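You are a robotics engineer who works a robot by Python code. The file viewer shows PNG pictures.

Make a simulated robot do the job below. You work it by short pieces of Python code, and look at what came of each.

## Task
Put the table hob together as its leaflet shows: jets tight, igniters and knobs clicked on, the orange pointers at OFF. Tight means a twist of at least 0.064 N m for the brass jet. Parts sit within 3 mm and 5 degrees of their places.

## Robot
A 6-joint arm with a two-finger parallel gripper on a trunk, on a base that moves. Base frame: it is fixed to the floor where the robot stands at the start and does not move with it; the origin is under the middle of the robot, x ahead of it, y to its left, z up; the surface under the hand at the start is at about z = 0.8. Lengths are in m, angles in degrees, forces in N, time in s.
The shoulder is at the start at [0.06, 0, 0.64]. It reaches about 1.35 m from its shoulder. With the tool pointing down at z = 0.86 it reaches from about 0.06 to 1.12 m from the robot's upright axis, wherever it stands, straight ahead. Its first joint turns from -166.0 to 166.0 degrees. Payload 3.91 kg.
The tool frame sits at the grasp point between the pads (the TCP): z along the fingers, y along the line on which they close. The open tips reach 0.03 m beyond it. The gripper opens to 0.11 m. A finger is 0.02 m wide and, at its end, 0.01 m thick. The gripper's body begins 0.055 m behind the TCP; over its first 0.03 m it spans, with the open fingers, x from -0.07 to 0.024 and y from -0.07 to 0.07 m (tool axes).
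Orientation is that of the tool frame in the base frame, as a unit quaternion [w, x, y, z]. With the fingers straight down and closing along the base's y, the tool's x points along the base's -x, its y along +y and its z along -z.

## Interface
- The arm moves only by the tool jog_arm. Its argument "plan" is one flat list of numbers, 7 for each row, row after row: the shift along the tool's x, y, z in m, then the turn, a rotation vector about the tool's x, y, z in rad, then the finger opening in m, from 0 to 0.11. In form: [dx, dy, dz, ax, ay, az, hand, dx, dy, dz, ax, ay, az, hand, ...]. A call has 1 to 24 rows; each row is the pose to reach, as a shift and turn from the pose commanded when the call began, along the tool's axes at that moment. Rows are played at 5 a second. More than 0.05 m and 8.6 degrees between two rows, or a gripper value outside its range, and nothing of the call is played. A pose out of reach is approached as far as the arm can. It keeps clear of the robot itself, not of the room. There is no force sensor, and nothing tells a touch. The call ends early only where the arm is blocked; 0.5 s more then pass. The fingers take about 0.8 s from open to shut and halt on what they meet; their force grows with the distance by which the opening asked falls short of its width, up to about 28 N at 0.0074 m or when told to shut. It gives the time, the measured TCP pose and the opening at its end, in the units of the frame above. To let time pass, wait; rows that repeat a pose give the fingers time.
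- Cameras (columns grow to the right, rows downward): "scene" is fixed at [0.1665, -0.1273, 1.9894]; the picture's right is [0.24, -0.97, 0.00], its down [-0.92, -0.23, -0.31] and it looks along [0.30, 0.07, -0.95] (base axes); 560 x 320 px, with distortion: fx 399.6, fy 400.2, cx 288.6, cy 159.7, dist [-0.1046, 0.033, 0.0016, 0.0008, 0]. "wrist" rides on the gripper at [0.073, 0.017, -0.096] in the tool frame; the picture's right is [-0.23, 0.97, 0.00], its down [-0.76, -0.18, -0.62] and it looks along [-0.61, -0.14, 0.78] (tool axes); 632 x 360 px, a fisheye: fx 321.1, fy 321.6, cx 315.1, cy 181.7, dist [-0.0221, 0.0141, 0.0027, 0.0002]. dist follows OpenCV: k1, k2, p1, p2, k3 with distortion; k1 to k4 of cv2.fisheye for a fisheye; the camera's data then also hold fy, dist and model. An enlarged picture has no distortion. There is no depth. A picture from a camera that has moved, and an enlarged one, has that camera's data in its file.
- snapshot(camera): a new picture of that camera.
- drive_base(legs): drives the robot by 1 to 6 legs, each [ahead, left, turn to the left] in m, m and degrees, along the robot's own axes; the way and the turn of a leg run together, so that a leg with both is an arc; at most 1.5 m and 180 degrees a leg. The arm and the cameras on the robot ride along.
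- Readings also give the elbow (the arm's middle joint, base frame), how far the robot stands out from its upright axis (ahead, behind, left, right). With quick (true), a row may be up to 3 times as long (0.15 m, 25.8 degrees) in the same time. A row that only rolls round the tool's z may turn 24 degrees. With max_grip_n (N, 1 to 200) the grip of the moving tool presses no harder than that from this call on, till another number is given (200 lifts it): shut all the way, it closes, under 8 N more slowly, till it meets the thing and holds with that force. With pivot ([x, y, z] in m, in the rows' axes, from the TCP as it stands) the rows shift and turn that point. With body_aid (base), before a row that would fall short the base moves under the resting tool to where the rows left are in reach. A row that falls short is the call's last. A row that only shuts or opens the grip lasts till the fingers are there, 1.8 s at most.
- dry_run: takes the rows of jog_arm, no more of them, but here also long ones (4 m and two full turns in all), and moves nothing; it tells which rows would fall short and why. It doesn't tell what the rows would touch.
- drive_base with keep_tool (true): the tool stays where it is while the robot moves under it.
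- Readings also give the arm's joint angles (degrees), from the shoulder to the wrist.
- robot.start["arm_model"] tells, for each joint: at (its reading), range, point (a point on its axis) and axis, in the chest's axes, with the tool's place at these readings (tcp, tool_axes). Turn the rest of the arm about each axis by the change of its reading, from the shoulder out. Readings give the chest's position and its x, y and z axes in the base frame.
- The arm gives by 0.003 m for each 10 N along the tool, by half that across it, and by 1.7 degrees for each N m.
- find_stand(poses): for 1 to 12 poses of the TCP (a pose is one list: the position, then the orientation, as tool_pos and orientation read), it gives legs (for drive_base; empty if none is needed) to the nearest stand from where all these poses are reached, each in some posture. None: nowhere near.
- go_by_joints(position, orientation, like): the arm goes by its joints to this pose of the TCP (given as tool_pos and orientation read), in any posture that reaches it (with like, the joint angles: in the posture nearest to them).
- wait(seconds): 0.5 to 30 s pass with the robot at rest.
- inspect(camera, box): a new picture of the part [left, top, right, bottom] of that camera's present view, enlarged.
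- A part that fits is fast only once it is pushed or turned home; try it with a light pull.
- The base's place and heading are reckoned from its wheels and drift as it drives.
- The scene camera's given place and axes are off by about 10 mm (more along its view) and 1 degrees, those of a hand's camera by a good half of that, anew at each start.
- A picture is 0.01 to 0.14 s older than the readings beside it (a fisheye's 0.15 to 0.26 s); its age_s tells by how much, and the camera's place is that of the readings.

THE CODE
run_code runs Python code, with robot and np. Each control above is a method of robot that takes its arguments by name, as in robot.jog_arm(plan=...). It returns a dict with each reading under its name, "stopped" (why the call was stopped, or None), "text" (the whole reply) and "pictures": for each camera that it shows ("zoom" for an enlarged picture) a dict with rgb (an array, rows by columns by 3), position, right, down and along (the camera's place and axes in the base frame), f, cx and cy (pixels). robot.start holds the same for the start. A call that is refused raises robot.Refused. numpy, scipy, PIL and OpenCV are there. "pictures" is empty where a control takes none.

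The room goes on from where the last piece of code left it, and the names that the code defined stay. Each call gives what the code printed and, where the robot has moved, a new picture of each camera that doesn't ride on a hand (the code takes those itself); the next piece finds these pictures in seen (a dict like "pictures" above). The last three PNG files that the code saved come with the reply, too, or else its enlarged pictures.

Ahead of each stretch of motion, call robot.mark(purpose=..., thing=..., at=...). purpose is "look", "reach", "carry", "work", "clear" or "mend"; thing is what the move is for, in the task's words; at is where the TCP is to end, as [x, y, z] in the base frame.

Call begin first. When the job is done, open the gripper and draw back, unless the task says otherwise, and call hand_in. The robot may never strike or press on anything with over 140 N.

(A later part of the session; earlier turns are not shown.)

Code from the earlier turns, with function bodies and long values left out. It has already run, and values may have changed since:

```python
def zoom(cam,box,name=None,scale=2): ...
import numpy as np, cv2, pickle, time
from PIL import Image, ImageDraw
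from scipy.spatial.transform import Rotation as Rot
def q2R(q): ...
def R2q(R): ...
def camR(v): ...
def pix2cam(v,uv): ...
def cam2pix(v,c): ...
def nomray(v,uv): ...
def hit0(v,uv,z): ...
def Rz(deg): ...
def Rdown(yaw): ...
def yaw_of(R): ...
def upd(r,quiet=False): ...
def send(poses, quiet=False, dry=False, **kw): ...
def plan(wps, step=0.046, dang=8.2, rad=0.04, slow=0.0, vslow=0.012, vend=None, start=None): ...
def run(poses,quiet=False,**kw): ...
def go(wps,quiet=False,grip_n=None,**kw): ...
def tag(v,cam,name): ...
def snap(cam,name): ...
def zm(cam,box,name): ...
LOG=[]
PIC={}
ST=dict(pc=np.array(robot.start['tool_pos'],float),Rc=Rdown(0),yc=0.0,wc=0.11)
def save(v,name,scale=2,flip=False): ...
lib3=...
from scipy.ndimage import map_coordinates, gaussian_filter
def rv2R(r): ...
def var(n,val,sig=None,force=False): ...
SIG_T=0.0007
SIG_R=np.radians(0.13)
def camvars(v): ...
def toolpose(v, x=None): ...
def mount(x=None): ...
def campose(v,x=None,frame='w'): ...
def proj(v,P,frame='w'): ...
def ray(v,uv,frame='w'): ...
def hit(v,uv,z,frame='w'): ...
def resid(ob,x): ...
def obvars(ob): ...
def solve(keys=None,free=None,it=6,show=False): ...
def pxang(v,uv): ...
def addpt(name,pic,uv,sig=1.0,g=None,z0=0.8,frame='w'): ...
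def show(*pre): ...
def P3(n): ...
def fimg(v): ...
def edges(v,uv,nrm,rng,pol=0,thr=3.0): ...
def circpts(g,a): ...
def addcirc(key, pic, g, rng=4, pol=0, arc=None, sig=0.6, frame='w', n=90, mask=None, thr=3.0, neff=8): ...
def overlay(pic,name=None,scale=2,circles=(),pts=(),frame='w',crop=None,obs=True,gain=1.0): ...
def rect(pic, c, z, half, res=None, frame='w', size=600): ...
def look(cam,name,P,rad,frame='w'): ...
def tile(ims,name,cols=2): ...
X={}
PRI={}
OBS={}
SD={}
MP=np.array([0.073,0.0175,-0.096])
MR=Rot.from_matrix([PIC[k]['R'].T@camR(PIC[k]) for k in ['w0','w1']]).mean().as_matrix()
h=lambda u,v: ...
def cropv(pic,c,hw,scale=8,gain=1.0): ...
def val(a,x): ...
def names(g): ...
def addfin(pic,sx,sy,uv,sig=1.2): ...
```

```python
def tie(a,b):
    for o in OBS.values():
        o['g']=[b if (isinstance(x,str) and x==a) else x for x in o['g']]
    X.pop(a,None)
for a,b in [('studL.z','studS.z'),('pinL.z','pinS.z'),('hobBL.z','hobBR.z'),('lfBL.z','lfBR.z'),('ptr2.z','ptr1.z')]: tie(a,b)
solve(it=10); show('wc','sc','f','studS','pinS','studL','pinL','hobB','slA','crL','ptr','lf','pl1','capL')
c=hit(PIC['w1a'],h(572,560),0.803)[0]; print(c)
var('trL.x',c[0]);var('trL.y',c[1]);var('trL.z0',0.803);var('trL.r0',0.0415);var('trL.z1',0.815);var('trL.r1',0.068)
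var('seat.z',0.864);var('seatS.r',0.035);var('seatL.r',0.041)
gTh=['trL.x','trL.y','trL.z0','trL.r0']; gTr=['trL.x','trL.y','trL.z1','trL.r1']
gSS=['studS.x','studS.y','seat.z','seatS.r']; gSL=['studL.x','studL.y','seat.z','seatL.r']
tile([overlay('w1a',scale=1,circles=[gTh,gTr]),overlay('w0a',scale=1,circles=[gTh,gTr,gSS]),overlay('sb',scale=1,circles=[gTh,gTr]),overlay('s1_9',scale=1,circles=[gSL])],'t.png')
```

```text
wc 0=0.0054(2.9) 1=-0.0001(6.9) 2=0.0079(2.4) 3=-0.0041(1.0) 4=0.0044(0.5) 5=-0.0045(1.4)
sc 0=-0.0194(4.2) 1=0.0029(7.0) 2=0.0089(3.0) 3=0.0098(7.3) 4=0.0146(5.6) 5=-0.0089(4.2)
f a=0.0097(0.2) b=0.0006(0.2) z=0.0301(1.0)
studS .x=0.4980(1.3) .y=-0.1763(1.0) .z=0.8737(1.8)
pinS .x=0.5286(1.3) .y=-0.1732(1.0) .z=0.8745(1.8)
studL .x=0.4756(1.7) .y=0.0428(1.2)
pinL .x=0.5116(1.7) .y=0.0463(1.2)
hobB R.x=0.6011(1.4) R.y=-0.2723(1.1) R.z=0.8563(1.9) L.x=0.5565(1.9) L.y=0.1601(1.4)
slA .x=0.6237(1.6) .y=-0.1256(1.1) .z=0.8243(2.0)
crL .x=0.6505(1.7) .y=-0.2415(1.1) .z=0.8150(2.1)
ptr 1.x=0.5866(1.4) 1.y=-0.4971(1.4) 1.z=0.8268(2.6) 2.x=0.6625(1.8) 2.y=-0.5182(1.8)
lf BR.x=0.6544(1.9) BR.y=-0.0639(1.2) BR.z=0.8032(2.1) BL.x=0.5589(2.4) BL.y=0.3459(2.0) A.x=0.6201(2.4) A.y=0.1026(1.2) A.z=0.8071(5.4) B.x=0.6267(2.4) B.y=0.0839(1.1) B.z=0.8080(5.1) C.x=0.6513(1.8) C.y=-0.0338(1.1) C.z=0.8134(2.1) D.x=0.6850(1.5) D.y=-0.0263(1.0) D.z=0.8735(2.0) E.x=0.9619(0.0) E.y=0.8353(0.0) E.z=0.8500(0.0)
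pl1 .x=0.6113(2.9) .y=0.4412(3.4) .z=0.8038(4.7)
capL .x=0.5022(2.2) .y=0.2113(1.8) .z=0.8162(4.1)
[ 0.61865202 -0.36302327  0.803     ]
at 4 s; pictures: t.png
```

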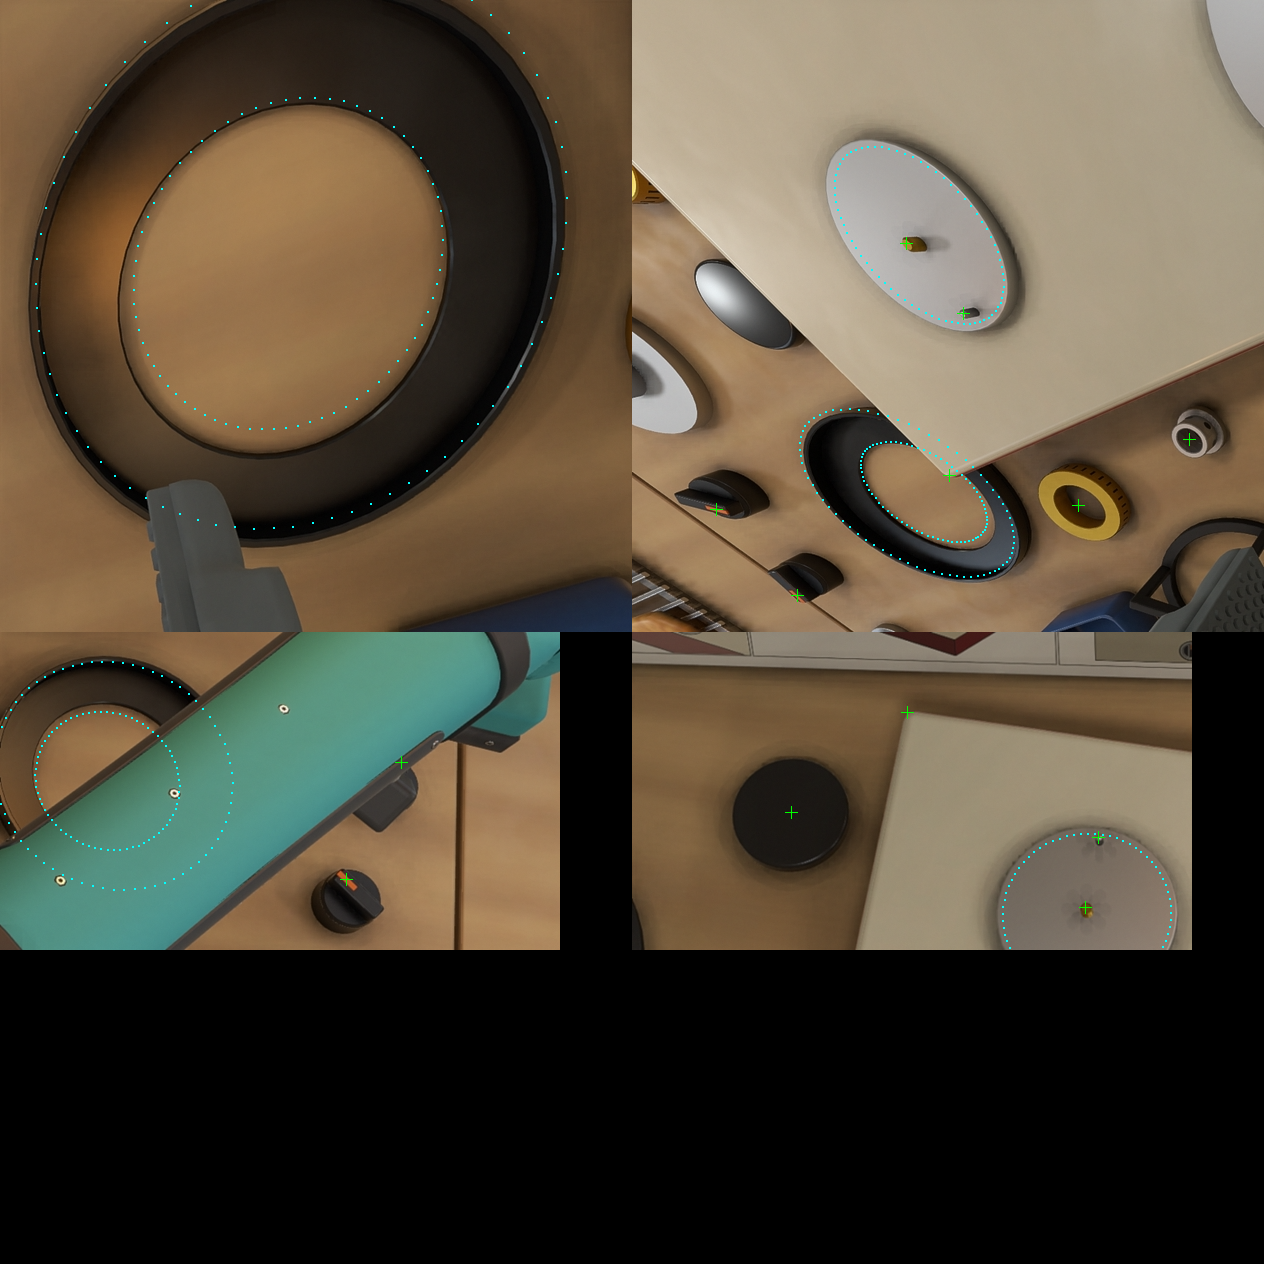

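```python
def best(pre,P):
    b=None
    for k,v in PIC.items():
        if k.startswith(pre):
            u=proj(v,P)[0]; H,W=v['rgb'].shape[:2]; m=min(u[0],W-u[0],u[1],H-u[1])
            if b is None or m>b[0]: b=(m,k)
    return b[1]
X['trL.x']=0.6225;X['trL.y']=-0.3635;X['trL.r0']=0.0445;X['seatS.r']=0.038;X['seatL.r']=0.044
kT=best('s0_',[0.62,-0.363,0.8]); kS=best('s0_',P3('studS')); kL=best('s1_',[0.476,0.043,0.86]); print(kT,kS,kL)
for rng in (9,4,3):
    ks=[addcirc('trLh','w1a',gTh,rng,pol=-1,arc=('near',80)),addcirc('trLh',kT,gTh,rng,pol=-1,arc=('near',80)),
        addcirc('trLr','w1a',gTr,rng,pol=1,arc=('far',80),mask=lambda e:(e[:,0]>250)|(e[:,1]<470)),addcirc('trLr',kT,gTr,rng,pol=1,arc=('far',80)),addcirc('trLr','w0a',gTr,rng,pol=1,arc=('far',80)),
        addcirc('seatS','w0b',gSS,rng,arc=('far',85)),addcirc('seatS',kS,gSS,rng,arc=('far',85)),addcirc('seatL',kL,gSL,rng,arc=('far',85))]
    var('trL.zb',0.801); gTb=['trL.x','trL.y','trL.zb','trL.r0']
    addcirc('trLb','w1a',gTb,rng,pol=-1,arc=('far',70));addcirc('trLb',kT,gTb,rng,pol=-1,arc=('far',70));addcirc('trLb','w0a',gTb,rng,pol=-1,arc=('far',70))
    solve(it=6)
show('wc','sc','f','studS','pinS','studL','pinL','hobB','seat','trL')
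tile([overlay(k,scale=1) for k in ['w1a','w0a','w0b',kT,kS,kL]],'t.png')
```

```text
s0_13 s0_12 s1_9
wc 0=0.0048(2.3) 1=0.0055(4.2) 2=0.0074(2.2) 3=-0.0048(0.7) 4=0.0043(0.4) 5=-0.0049(1.3)
sc 0=-0.0200(3.2) 1=0.0011(4.8) 2=0.0117(2.6) 3=0.0076(5.0) 4=0.0142(4.3) 5=-0.0096(3.3)
f a=0.0096(0.2) b=0.0006(0.2) z=0.0301(1.0)
studS .x=0.4978(0.9) .y=-0.1764(0.8) .z=0.8747(1.7)
pinS .x=0.5281(1.0) .y=-0.1732(0.9) .z=0.8752(1.7)
studL .x=0.4747(1.2) .y=0.0425(0.9)
pinL .x=0.5107(1.3) .y=0.0461(1.0)
hobB R.x=0.6008(1.0) R.y=-0.2721(0.9) R.z=0.8566(1.8) L.x=0.5554(1.5) L.y=0.1600(1.3)
seat .z=0.8661(1.7) S.r=0.0376(0.2) L.r=0.0436(0.3)
trL .x=0.6222(1.1) .y=-0.3643(0.8) .z0=0.8028(1.7) .r0=0.0448(0.2) .z1=0.8141(1.8) .r1=0.0666(0.3) .zb=0.8000(1.8)
at 4 s; pictures: t.png
```

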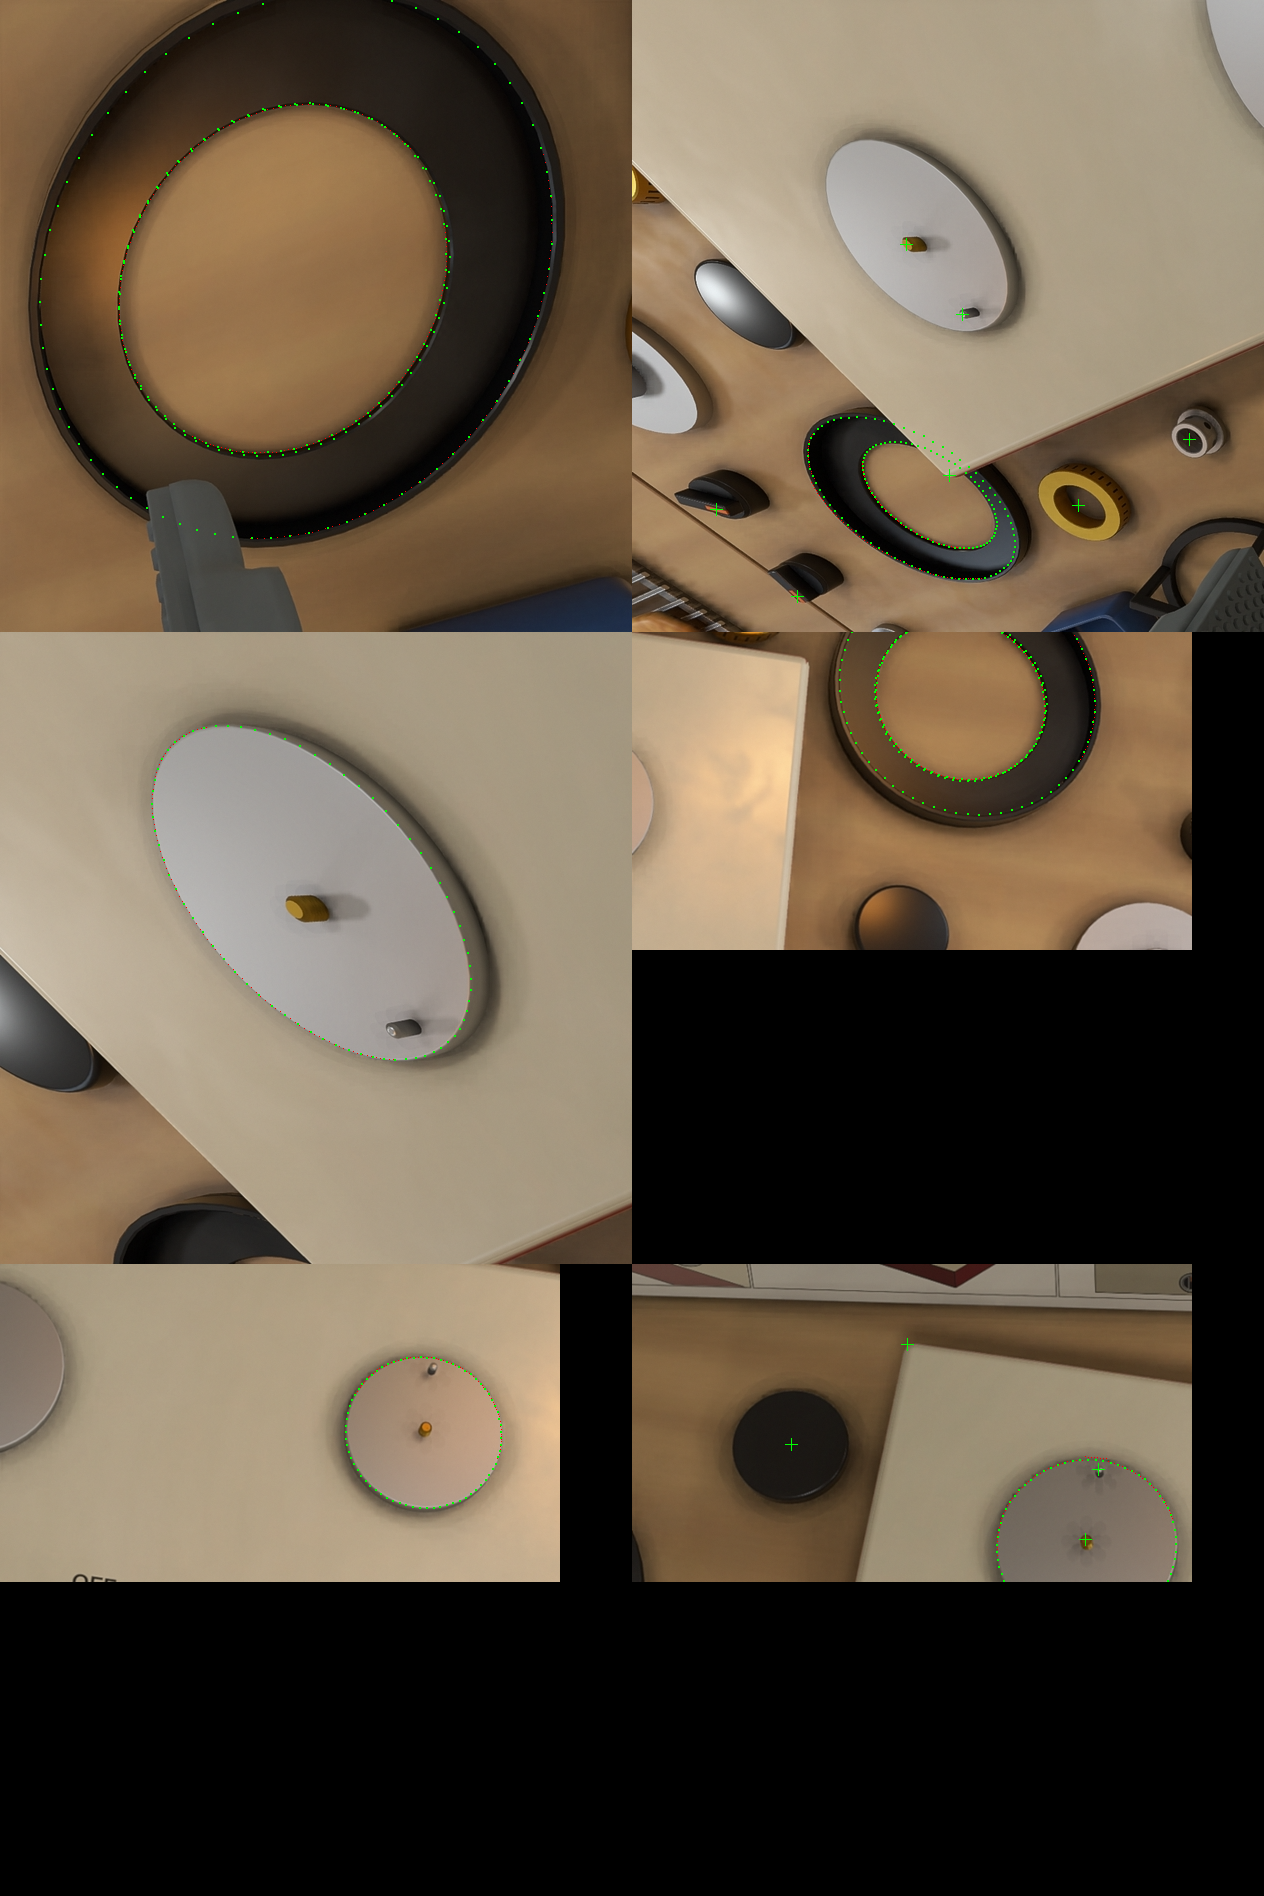

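```python
robot.mark(purpose='reach',thing='large drip tray',at=[0.622,-0.432,0.835])
go([(0.622,-0.432,0.93,0,0.025),(0.622,-0.432,0.862,0,0.022)])
v=look('wrist','w2a',[0.622,-0.364,0.805],0.07); zm('wrist',[250,60,380,190],'w2f')
print(v['R'].T@(v['position']-v['p']), v['position']-ST['pc'])
tile([overlay('w2a',scale=1,circles=[gTh,gTr,gTb]),overlay('w2f',scale=1,circles=[gTr])],'t.png')
save(PIC['full%d'%len(LOG)],'w.png',flip=True)
```

```text
t 5.9 p [ 0.6208 -0.4318  0.8597] yaw 0.0 w 0.0219 err mm [-1.2  0.2 -2.3] deg [0.23 0.11 0.  ] j [37.6, 12.5, 0.0, 97.1, 0.1, 70.4, -37.5] 
[ 0.07119298  0.01848597 -0.09638464] [-0.0722  0.0183  0.0943]
at 6 s; pictures: scene, t.png, w.png
```

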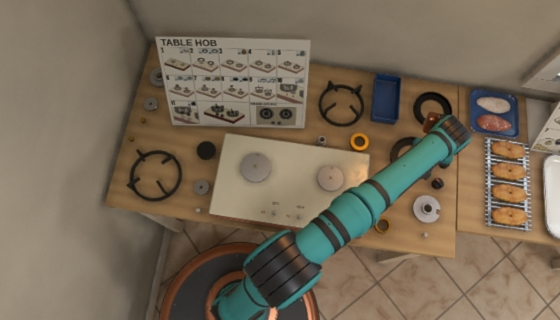

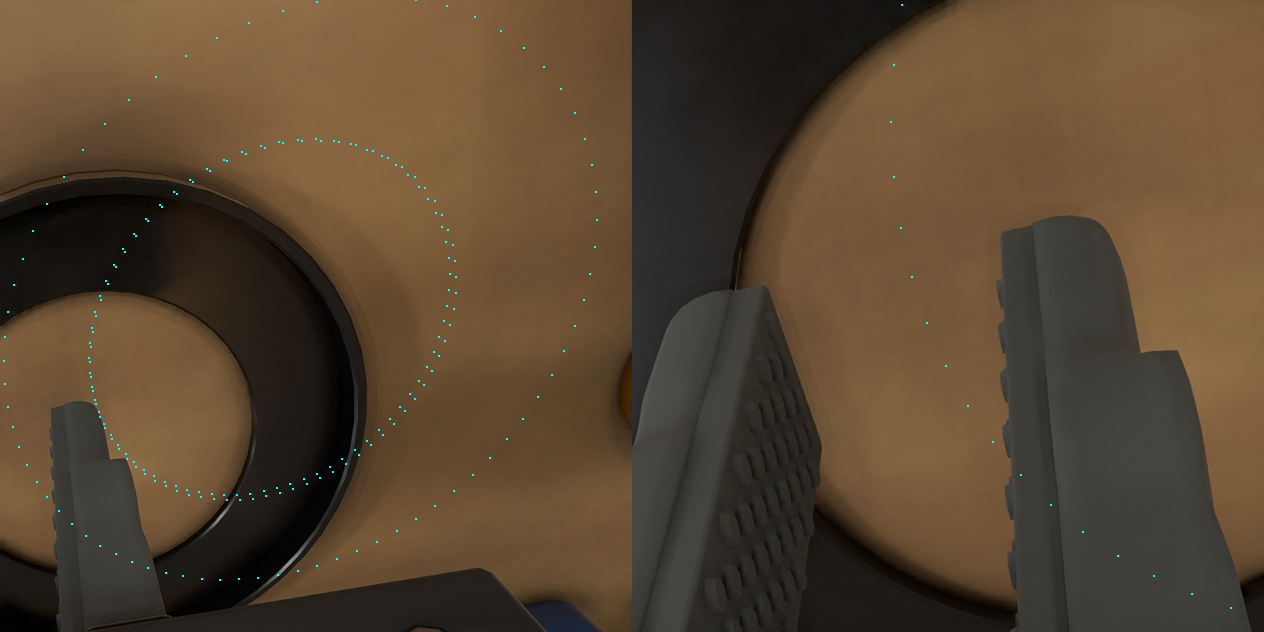

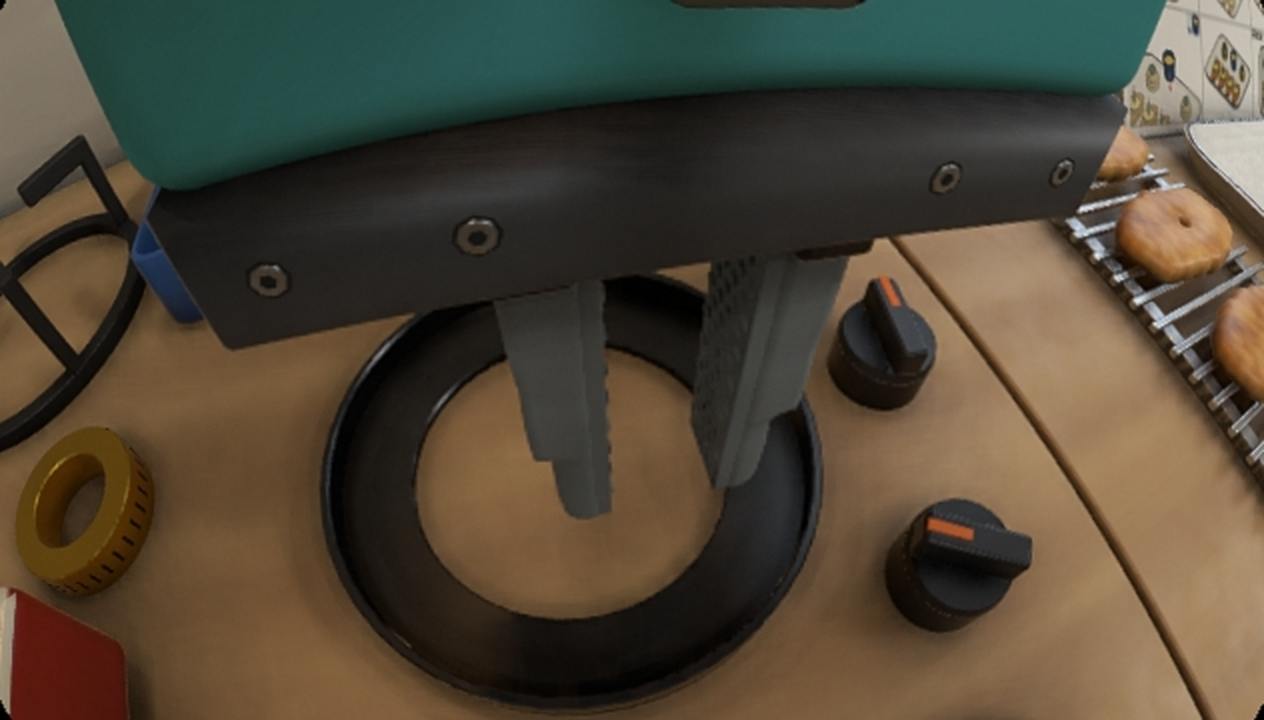

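```python
snap('scene','s2'); f2='full%d'%len(LOG)
c=hit(PIC[f2],(631-572/2,359-482/2),0.802)[0]; print(c)
var('trL2.x',c[0]);var('trL2.y',c[1])
gTh2=['trL2.x','trL2.y','trL.z0','trL.r0']; gTr2=['trL2.x','trL2.y','trL.z1','trL.r1']; gTb2=['trL2.x','trL2.y','trL.zb','trL.r0']
look('wrist','w2b',[c[0],c[1],0.805],0.072); look('wrist','w2k',[0.62,-0.51,0.815],0.06); look('wrist','w2c',P3('crL'),0.04)
tile([overlay('w2b',scale=1,circles=[gTh2,gTr2]),overlay('w2k',scale=1,pts=[P3('ptr1'),[X['ptr2.x'],X['ptr2.y'],X['ptr1.z']]]),overlay('w2c',scale=1,pts=[P3('crL')]),np.abs(PIC['s2']['rgb'].astype(int)-PIC['s0']['rgb']).clip(0,85).astype(np.uint8)*3],'t.png')
```

```text
[ 0.63536627 -0.4130418   0.802     ]
at 6 s; pictures: t.png
```

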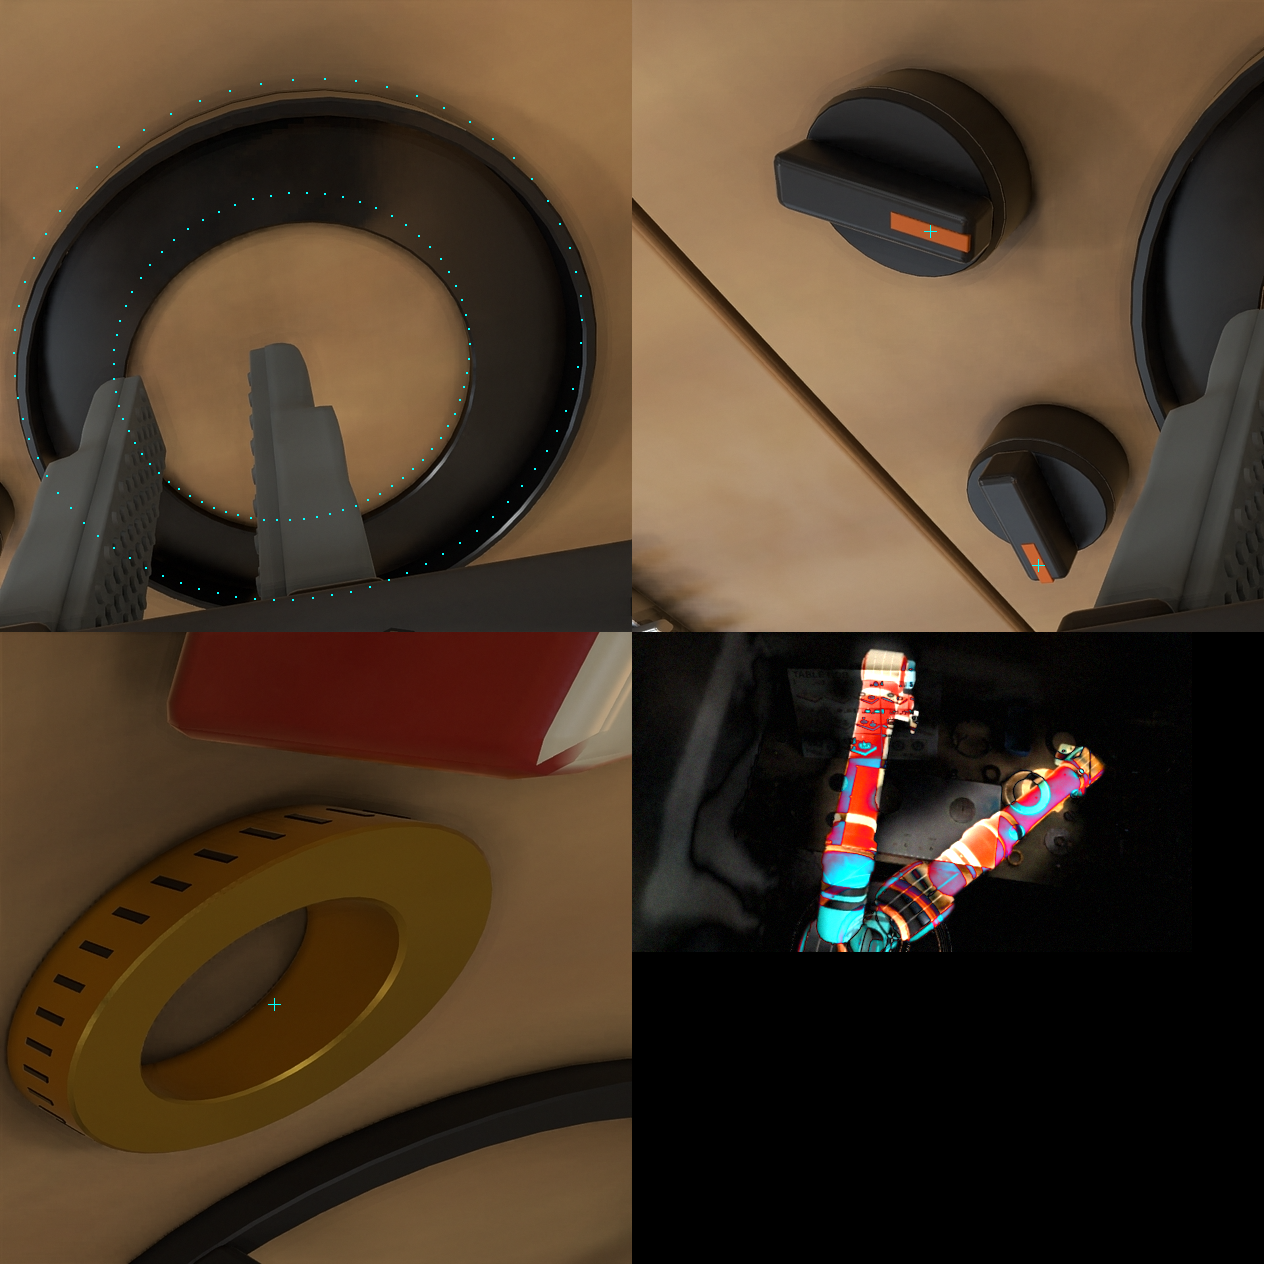

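```python
addpt('ptr1','w2k',(930.5-632,232),sig=2); 
addpt('ptr2','w2k',(1038-632,564),sig=2,g=['ptr2.x','ptr2.y','ptr1.z'])
X['trL2.x']+=0.005
mk=lambda e:~((e[:,0]<385)&(e[:,1]>370))
for rng in (14,6,3):
    addcirc('trLh','w2b',gTh2,rng,pol=-1,arc=('near',80),mask=mk); addcirc('trLb','w2b',gTb2,rng,pol=-1,arc=('far',70),mask=mk)
    solve(it=5,free=lambda n:n.startswith('trL2'))
var('trL.r2',0.069); gTo2=['trL2.x','trL2.y','trL.z1','trL.r2']
addcirc('trLo','w2b',gTo2,5,pol=1,arc=('far',85),mask=lambda e:mk(e)&(e[:,1]<560))
gTo=['trL.x','trL.y','trL.z1','trL.r2']; addcirc('trLo','w1a',gTo,4,pol=1,arc=('far',80),mask=lambda e:(e[:,0]>250)|(e[:,1]<470))
addfin('w2f',1,-1,(768-632,285),sig=2); addfin('w2f',1,1,(1001-632,232),sig=2)
solve(it=6); show('wc','f','trL','st')
tile([overlay('w2b',scale=1),overlay('w2f',scale=1)],'t.png')
```

```text
wc 0=0.0042(2.1) 1=0.0063(3.4) 2=0.0070(2.1) 3=-0.0048(0.6) 4=0.0042(0.3) 5=-0.0051(1.2)
f a=0.0096(0.1) b=0.0007(0.2) z=0.0301(1.0)
trL .x=0.6221(0.8) .y=-0.3645(0.6) .z0=0.8025(1.5) .r0=0.0449(0.1) .z1=0.8135(1.5) .r1=0.0668(0.2) .zb=0.7998(1.5) 2.x=0.6417(0.8) 2.y=-0.4122(0.6) .r2=0.0697(0.3)
st 1_0=0.0007(1.9) 1_1=-0.0008(2.0) 1_2=0.0000(1.6) 1_3=-0.0001(0.7) 1_4=-0.0000(0.7) 1_5=0.0006(0.6) udS.x=0.4976(0.8) udS.y=-0.1766(0.7) udS.z=0.8746(1.5) 2_0=-0.0017(1.9) 2_1=0.0009(2.0) 2_2=-0.0003(1.6) 2_3=0.0001(0.6) 2_4=-0.0001(0.6) 2_5=-0.0008(0.5) udL.x=0.4744(1.1) udL.y=0.0425(0.8) 3_0=0.0004(2.1) 3_1=0.0004(2.1) 3_2=-0.0001(2.2) 3_3=-0.0001(0.6) 3_4=0.0001(0.6) 3_5=0.0002(0.5)
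at 6 s; pictures: t.png
```

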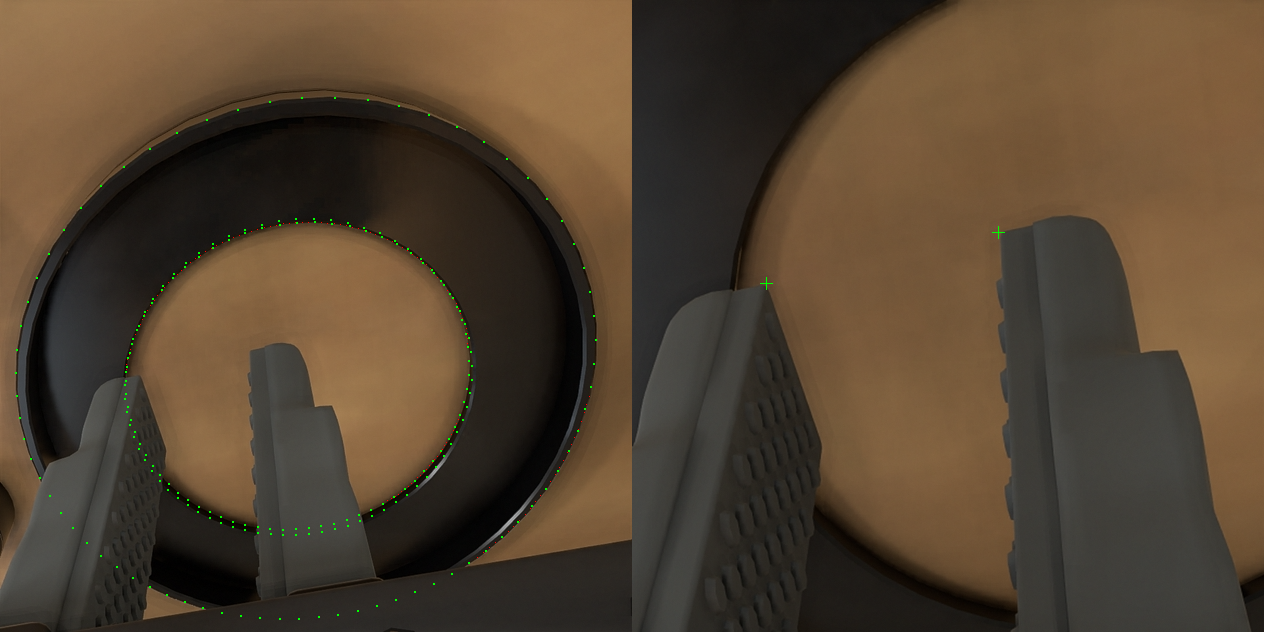

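```python
robot.mark(purpose='reach',thing='large drip tray',at=[0.642,-0.344,0.835])
go([(0.6417,-0.344,0.862,0,0.020),(0.6417,-0.344,0.837,0,0.020)],rad=0.010,slow=0.015,vslow=0.008)
v=look('wrist','w3a',[0.6417,-0.4122,0.805],0.072); zm('wrist',[250,60,380,190],'w3f')
print(v['position']-ST['pc'])
tile([overlay('w3a',scale=1,circles=[gTh2,gTo2]),overlay('w3f',scale=1,circles=[gTr2,gTo2])],'t.png')
```

```text
t 7.8 p [ 0.6407 -0.3431  0.8379] yaw 0.0 w 0.0203 err mm [-1.   0.9  0.9] deg [0.23 0.23 0.  ] j [30.7, 10.1, 0.0, 102.7, 0.1, 67.3, -30.7] 
[-0.073   0.017   0.0958]
at 8 s; pictures: scene, t.png
```

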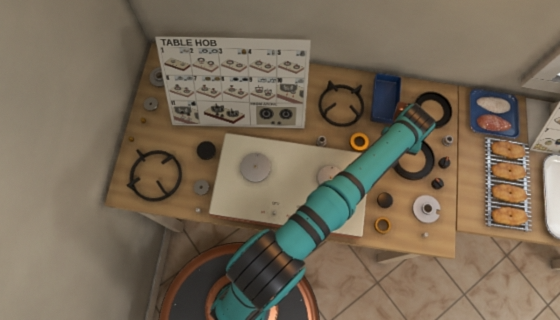

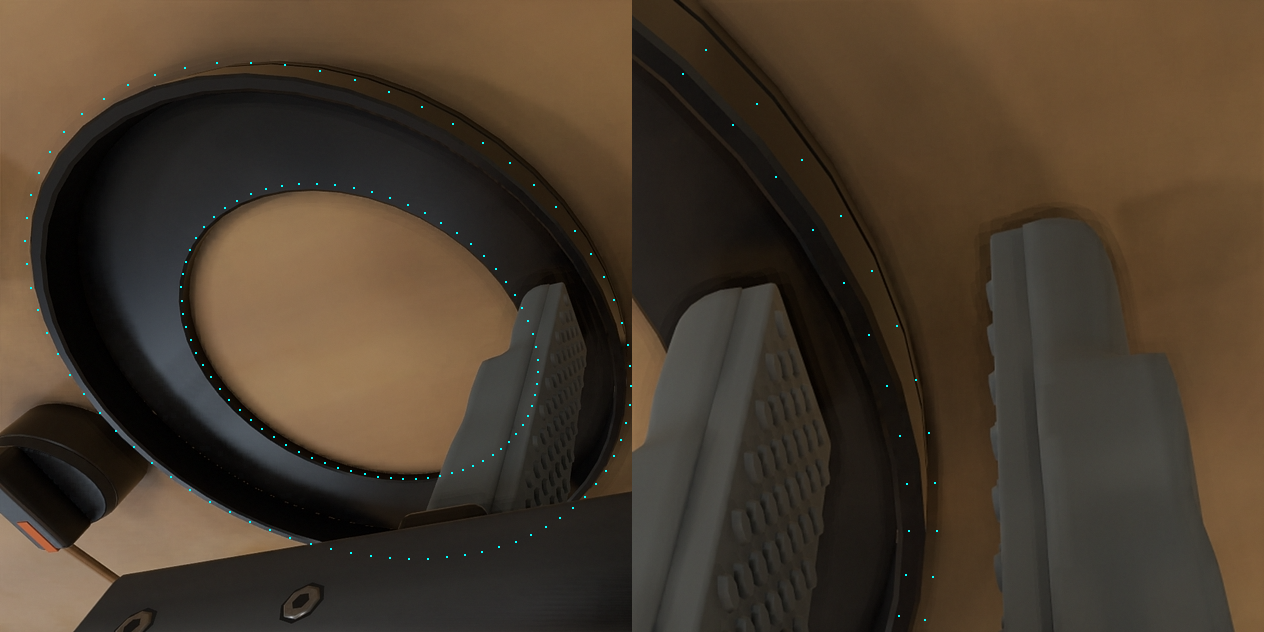

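```python
v=look('wrist','w3b',[0.6417,-0.4122,0.805],0.072); print(v['position'],PIC['w3a']['position'],v['age_s'],v['f'],v['cx'],v['cy'],PIC['w3a']['f'])
print(np.abs(v['rgb'].astype(int)-PIC['w3a']['rgb']).mean())
def fitfree(pic,g0,rngs=(12,5,3),fix=('r',),frame='w',tmp='tmp',**kw):
    g0=[val(a,X) for a in g0]; g=[var(tmp+'.'+a,b,force=True) for a,b in zip('xyzr',g0)]
    for rng in rngs:
        k=addcirc(tmp,pic,g,rng,frame=frame,**kw)
        solve(keys=[k],free=lambda n:n.startswith(tmp+'.') and n[-1] not in fix,it=5)
    return np.array([X[n] for n in g]),k
mk=lambda e:~((e[:,0]>430)&(e[:,1]>270))
for p in ['w3a','w3b']:
    g,k=fitfree(p,gTh2,pol=-1,mask=mk); print(g); 
tile([overlay('w3b',scale=1),overlay('w3a',scale=1)],'t.png'); OBS.pop('tmp@w3a'); OBS.pop('tmp@w3b')
r=robot.snapshot(camera='wrist'); print({a:b for a,b in r.items() if a!='pictures'})
```

```text
[ 0.5687 -0.327   0.9328] [ 0.5687 -0.327   0.9328] 0.211 610.5 635.9 411.6 610.5
2.173117622710036
[ 0.64438472 -0.41639235  0.79607836  0.044869  ]
[ 0.64438478 -0.41639009  0.79607619  0.044869  ]
{'stopped': None, 'text': 'taken', 'taken': ''}
at 8 s; pictures: t.png
```

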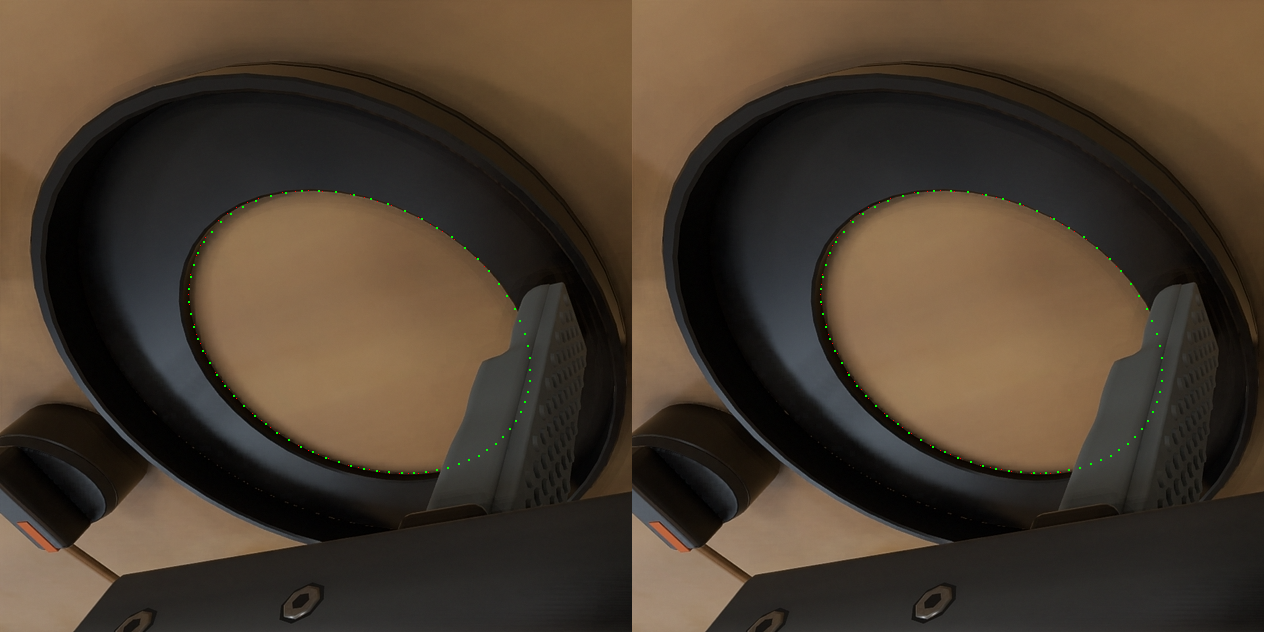

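```python
for rng in (10,4):
    addcirc('trLh','w3a',gTh2,rng,pol=-1,arc=('near',80),mask=mk); addcirc('trLb','w3a',gTb2,rng,pol=-1,arc=('far',75),mask=mk)
    addcirc('trLo','w3a',gTo2,rng,pol=1,arc=('far',60),mask=lambda e:(e[:,1]<400)|((e[:,0]>150)&(e[:,0]<300)))
    addcirc('trLo','w2b',gTo2,rng,pol=1,arc=('far',85),mask=lambda e:~((e[:,0]<385)&(e[:,1]>370))&(e[:,1]<560))
    solve(it=6)
show('wc','f','trL','st1','st2','st3','st4','seat')
print(toolpose(PIC['w3a'])[0]-ST['pc'])
tile([overlay('w3a',scale=1),overlay('w3f',scale=1,circles=[gTr2,gTo2])],'t.png')
```

```text
wc 0=0.0074(1.9) 1=0.0070(2.6) 2=0.0079(2.1) 3=-0.0050(0.5) 4=0.0046(0.3) 5=-0.0048(1.2)
f a=0.0096(0.1) b=0.0007(0.2) z=0.0301(1.0)
trL .x=0.6224(0.7) .y=-0.3652(0.6) .z0=0.8019(1.4) .r0=0.0449(0.1) .z1=0.8117(1.4) .r1=0.0674(0.2) .zb=0.7991(1.4) 2.x=0.6423(0.6) 2.y=-0.4133(0.5) .r2=0.0704(0.2)
st1 _0=0.0030(1.7) _1=-0.0009(2.0) _2=0.0011(1.6) _3=0.0002(0.7) _4=0.0001(0.7) _5=0.0002(0.6)
st2 _0=-0.0015(1.9) _1=0.0013(1.9) _2=0.0002(1.6) _3=0.0003(0.5) _4=-0.0004(0.6) _5=-0.0008(0.5)
st3 _0=-0.0003(2.1) _1=0.0003(2.1) _2=-0.0008(2.2) _3=0.0004(0.5) _4=-0.0007(0.5) _5=-0.0001(0.5)
st4 _0=-0.0020(2.0) _1=-0.0003(2.0) _2=-0.0007(2.2) _3=-0.0010(0.5) _4=0.0009(0.5) _5=0.0008(0.5)
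seat .z=0.8652(1.4) S.r=0.0377(0.2) L.r=0.0437(0.3)
[-0.00162666  0.00132603  0.0009689 ]
at 8 s; pictures: t.png
```

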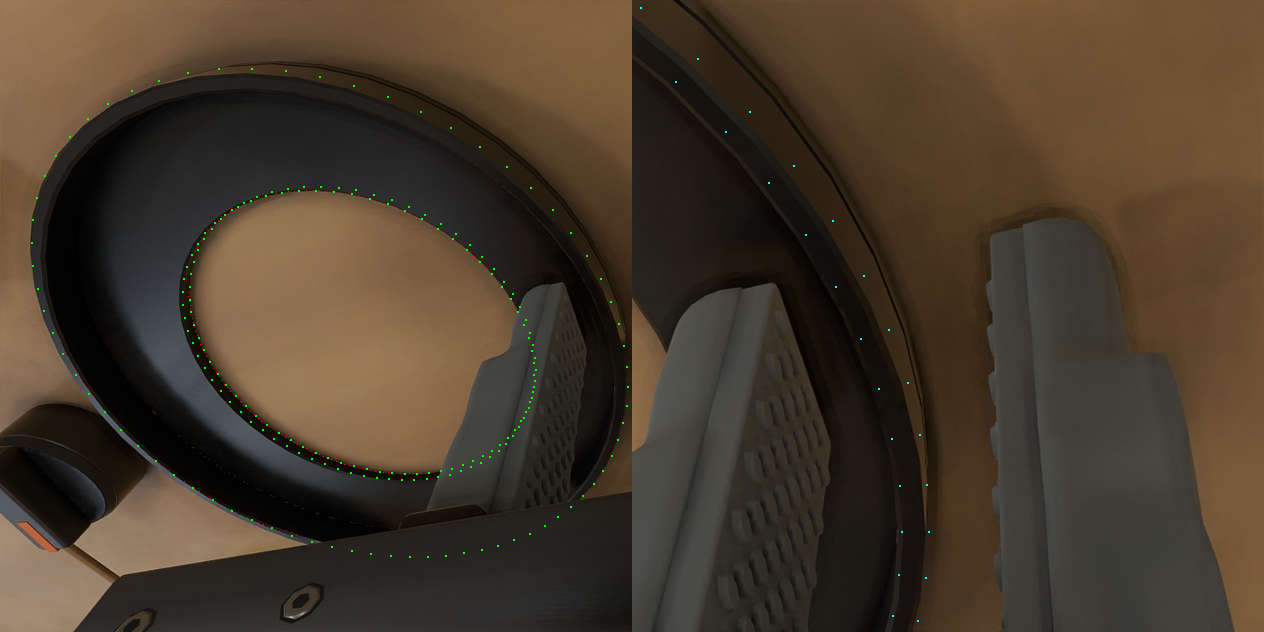

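```python
def fimg(v):
    if 'fj' not in v: v['fj']=gaussian_filter(v['rgb'].astype(np.float32),(0.8,0.8,0)); v.pop('fi',None)
    return v['fj']
for k in list(OBS):
    if k.startswith('trLr'): OBS.pop(k)
X['trL.z1']=0.8135;X['trL.r2']=0.07
for rng in (10,6,4):
    addcirc('trLh','w3a',gTh2,rng,pol=-1,arc=('near',80),mask=mk); addcirc('trLb','w3a',gTb2,rng,pol=-1,arc=('far',75),mask=mk)
    addcirc('trLo','w3a',gTo2,rng,pol=1,arc=('far',60),mask=lambda e:(e[:,1]<400)|((e[:,0]>150)&(e[:,0]<300)))
    addcirc('trLo','w2b',gTo2,rng,pol=1,arc=('far',85),mask=lambda e:~((e[:,0]<385)&(e[:,1]>370))&(e[:,1]<560))
    addcirc('trLo','w1a',gTo,rng,pol=1,arc=('far',80),mask=lambda e:(e[:,0]>250)|(e[:,1]<470)); addcirc('trLo','w0a',gTo,min(rng,4),pol=1,arc=('far',80)); addcirc('trLo',kT,gTo,min(rng,4),pol=1,arc=('far',80))
    addcirc('trLo2','w3a',gTo2,rng,pol=1,arc=('near',50),mask=lambda e:e[:,1]<260) if rng<10 else None
    solve(it=6)
show('wc','f','trL','st1','st2','st3','st4','seat')
print(toolpose(PIC['w3a'])[0]-ST['pc'])
overlay('w3a','t.png',scale=2)
```

```text
wc 0=0.0087(1.8) 1=0.0037(2.3) 2=0.0086(2.1) 3=-0.0047(0.5) 4=0.0048(0.3) 5=-0.0045(1.2)
f a=0.0096(0.1) b=0.0007(0.2) z=0.0301(1.0)
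trL .x=0.6228(0.7) .y=-0.3654(0.6) .z0=0.8017(1.4) .r0=0.0448(0.1) .z1=0.8125(1.4) .r1=0.0674(0.2) .zb=0.7993(1.4) 2.x=0.6425(0.6) 2.y=-0.4135(0.5) .r2=0.0699(0.2)
st1 _0=0.0035(1.6) _1=-0.0009(2.0) _2=0.0010(1.6) _3=0.0001(0.7) _4=0.0002(0.7) _5=0.0001(0.6)
st2 _0=-0.0012(1.9) _1=0.0013(2.0) _2=-0.0002(1.6) _3=0.0002(0.5) _4=-0.0004(0.6) _5=-0.0010(0.5)
st3 _0=-0.0002(2.1) _1=0.0002(2.1) _2=-0.0006(2.2) _3=0.0005(0.5) _4=-0.0008(0.5) _5=-0.0001(0.5)
st4 _0=-0.0030(1.9) _1=-0.0002(2.0) _2=-0.0006(2.2) _3=-0.0008(0.5) _4=0.0010(0.5) _5=0.0010(0.5)
seat .z=0.8646(1.4) S.r=0.0377(0.2) L.r=0.0437(0.3)
[-0.00149247  0.00137835  0.00117703]
at 8 s; pictures: t.png
```

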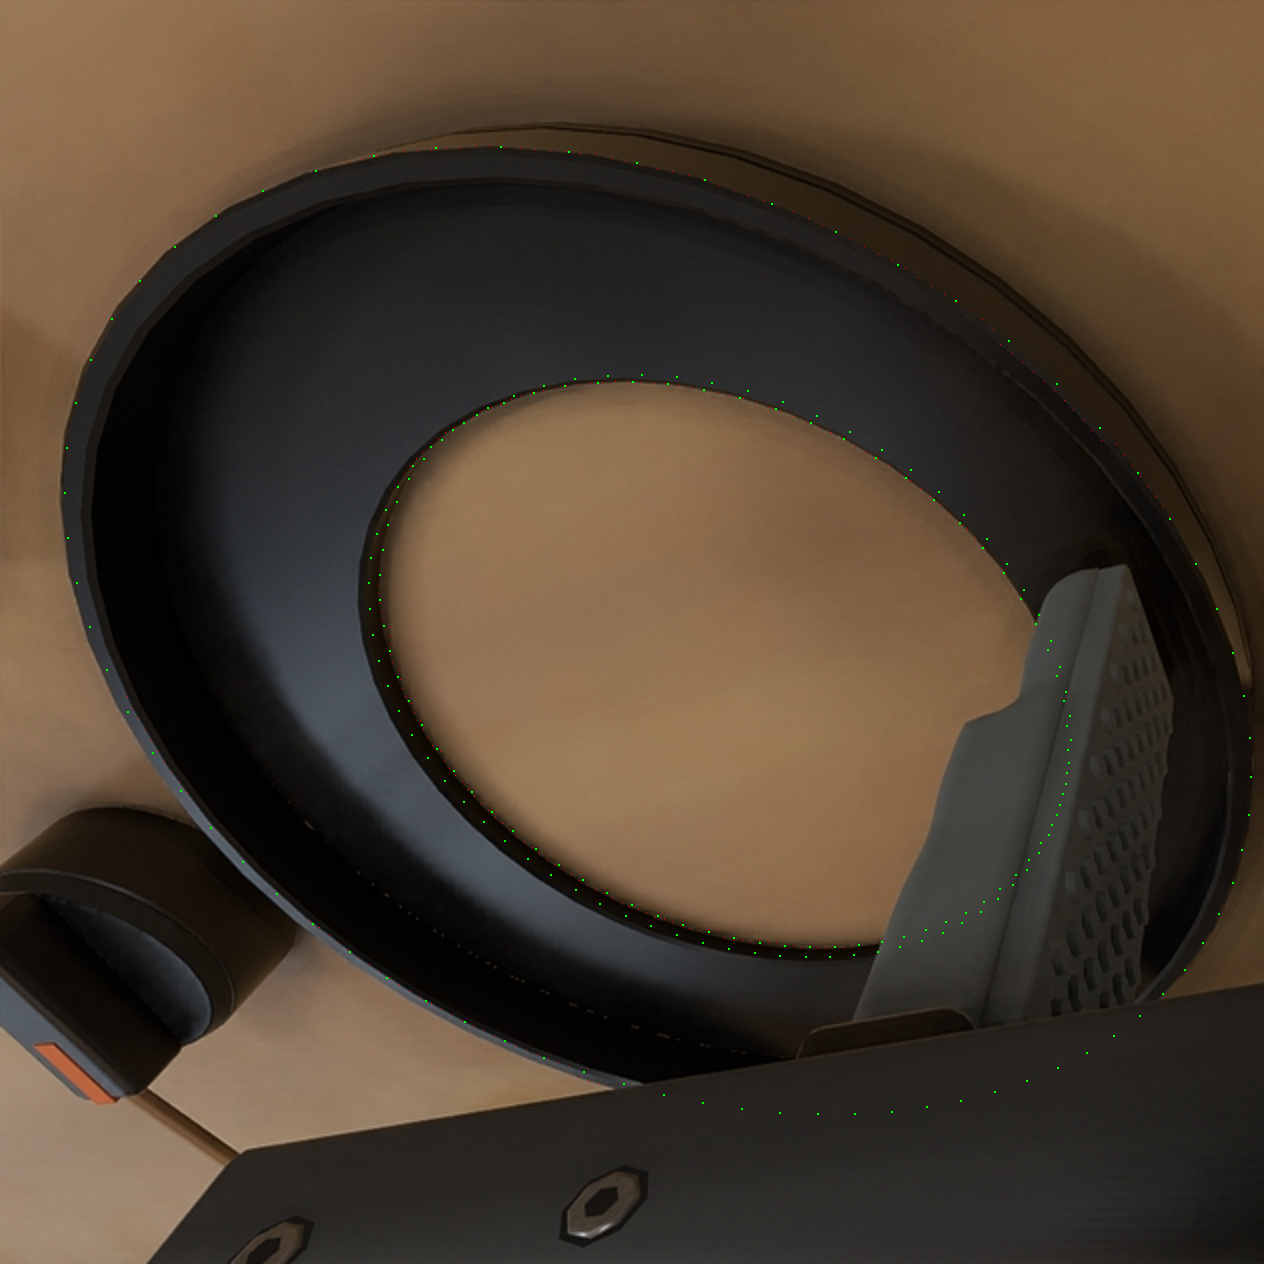

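```python
CH=[None]
def edges(v,uv,nrm,rng,pol=0,thr=3.0):
    s=np.arange(-rng-1,rng+1.01,0.25); I=fimg(v); H,W=I.shape[:2]
    pts=uv[:,None,:]+nrm[:,None,:]*s[None,:,None]; tg=np.stack([-nrm[:,1],nrm[:,0]],1)
    pr=0
    for k in (-1,0,1):
        pp=pts+k*tg[:,None,:]
        pr=pr+np.stack([map_coordinates(I[...,c],[pp[...,1],pp[...,0]],order=1,mode='nearest') for c in range(3)],-1)/3
    if CH[0] is not None: pr=(pr@np.array(CH[0],float))[...,None]
    G=(pr[:,4:]-pr[:,:-4]); ss=s[2:-2]; g=np.linalg.norm(G,axis=2)
    if pol: g=g*(np.sign(G.sum(2))==pol)
    i=np.argmax(g*(1-0.3*(ss/rng)**2),1); ok=(g[np.arange(len(i)),i]>thr)&(i>0)&(i<len(ss)-1)
    off=np.zeros(len(i))
    for k in np.where(ok)[0]:
        a,b=max(i[k]-4,0),min(i[k]+5,len(ss)); w=np.maximum(g[k,a:b]-0.6*g[k,i[k]],0); off[k]=(w*ss[a:b]).sum()/w.sum()
    e=uv+nrm*off[:,None]; ok&=(uv[:,0]>3)&(uv[:,0]<W-4)&(uv[:,1]>3)&(uv[:,1]<H-4)
    return e,ok
_addcirc=addcirc
def addcirc(*a,ch=None,**k):
    CH[0]=ch
    try: return _addcirc(*a,**k)
    finally: CH[0]=None
WOOD=(1,0,-1)
for rng in (10,6,4):
    addcirc('trLh','w3a',gTh2,rng,pol=-1,arc=('near',70),mask=mk); addcirc('trLb','w3a',gTb2,rng,pol=-1,arc=('far',70),mask=mk)
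    addcirc('trLo','w3a',gTo2,rng,pol=1,arc=('far',75),mask=lambda e:(e[:,1]<400)|((e[:,0]>150)&(e[:,0]<300)),ch=WOOD)
    addcirc('trLo','w2b',gTo2,rng,pol=1,arc=('far',85),mask=lambda e:~((e[:,0]<385)&(e[:,1]>370))&(e[:,1]<560),ch=WOOD)
    addcirc('trLo','w1a',gTo,rng,pol=1,arc=('far',80),mask=lambda e:(e[:,0]>250)|(e[:,1]<470),ch=WOOD); addcirc('trLo','w0a',gTo,min(rng,4),pol=1,arc=('far',80),ch=WOOD); addcirc('trLo',kT,gTo,min(rng,4),pol=1,arc=('far',80),ch=WOOD)
    addcirc('trLo2','w3a',gTo2,rng,pol=1,arc=('near',50),mask=lambda e:e[:,1]<260,ch=WOOD) 
    solve(it=6)
show('wc','f','trL','st1','st2','st3','st4','seat')
print(toolpose(PIC['w3a'])[0]-ST['pc'])
overlay('w3a','t.png',scale=2)
```

```text
wc 0=0.0057(1.8) 1=0.0074(2.1) 2=0.0075(2.1) 3=-0.0050(0.5) 4=0.0044(0.3) 5=-0.0050(1.2)
f a=0.0096(0.1) b=0.0007(0.2) z=0.0302(1.0)
trL .x=0.6223(0.7) .y=-0.3650(0.6) .z0=0.8023(1.4) .r0=0.0449(0.1) .z1=0.8131(1.4) .r1=0.0674(0.2) .zb=0.7990(1.4) 2.x=0.6422(0.6) 2.y=-0.4130(0.5) .r2=0.0697(0.2)
st1 _0=0.0019(1.6) _1=-0.0008(2.0) _2=0.0009(1.6) _3=0.0001(0.7) _4=0.0000(0.7) _5=0.0004(0.6)
st2 _0=-0.0020(1.9) _1=0.0008(1.9) _2=0.0002(1.6) _3=0.0003(0.5) _4=-0.0004(0.6) _5=-0.0009(0.5)
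st3 _0=-0.0001(2.1) _1=0.0005(2.0) _2=-0.0007(2.2) _3=0.0004(0.5) _4=-0.0006(0.5) _5=-0.0001(0.5)
st4 _0=-0.0004(1.9) _1=-0.0000(1.9) _2=-0.0007(2.2) _3=-0.0009(0.5) _4=0.0009(0.5) _5=0.0006(0.5)
seat .z=0.8654(1.4) S.r=0.0377(0.2) L.r=0.0437(0.3)
[-0.00156957  0.00124685  0.0008251 ]
at 8 s; pictures: t.png
```

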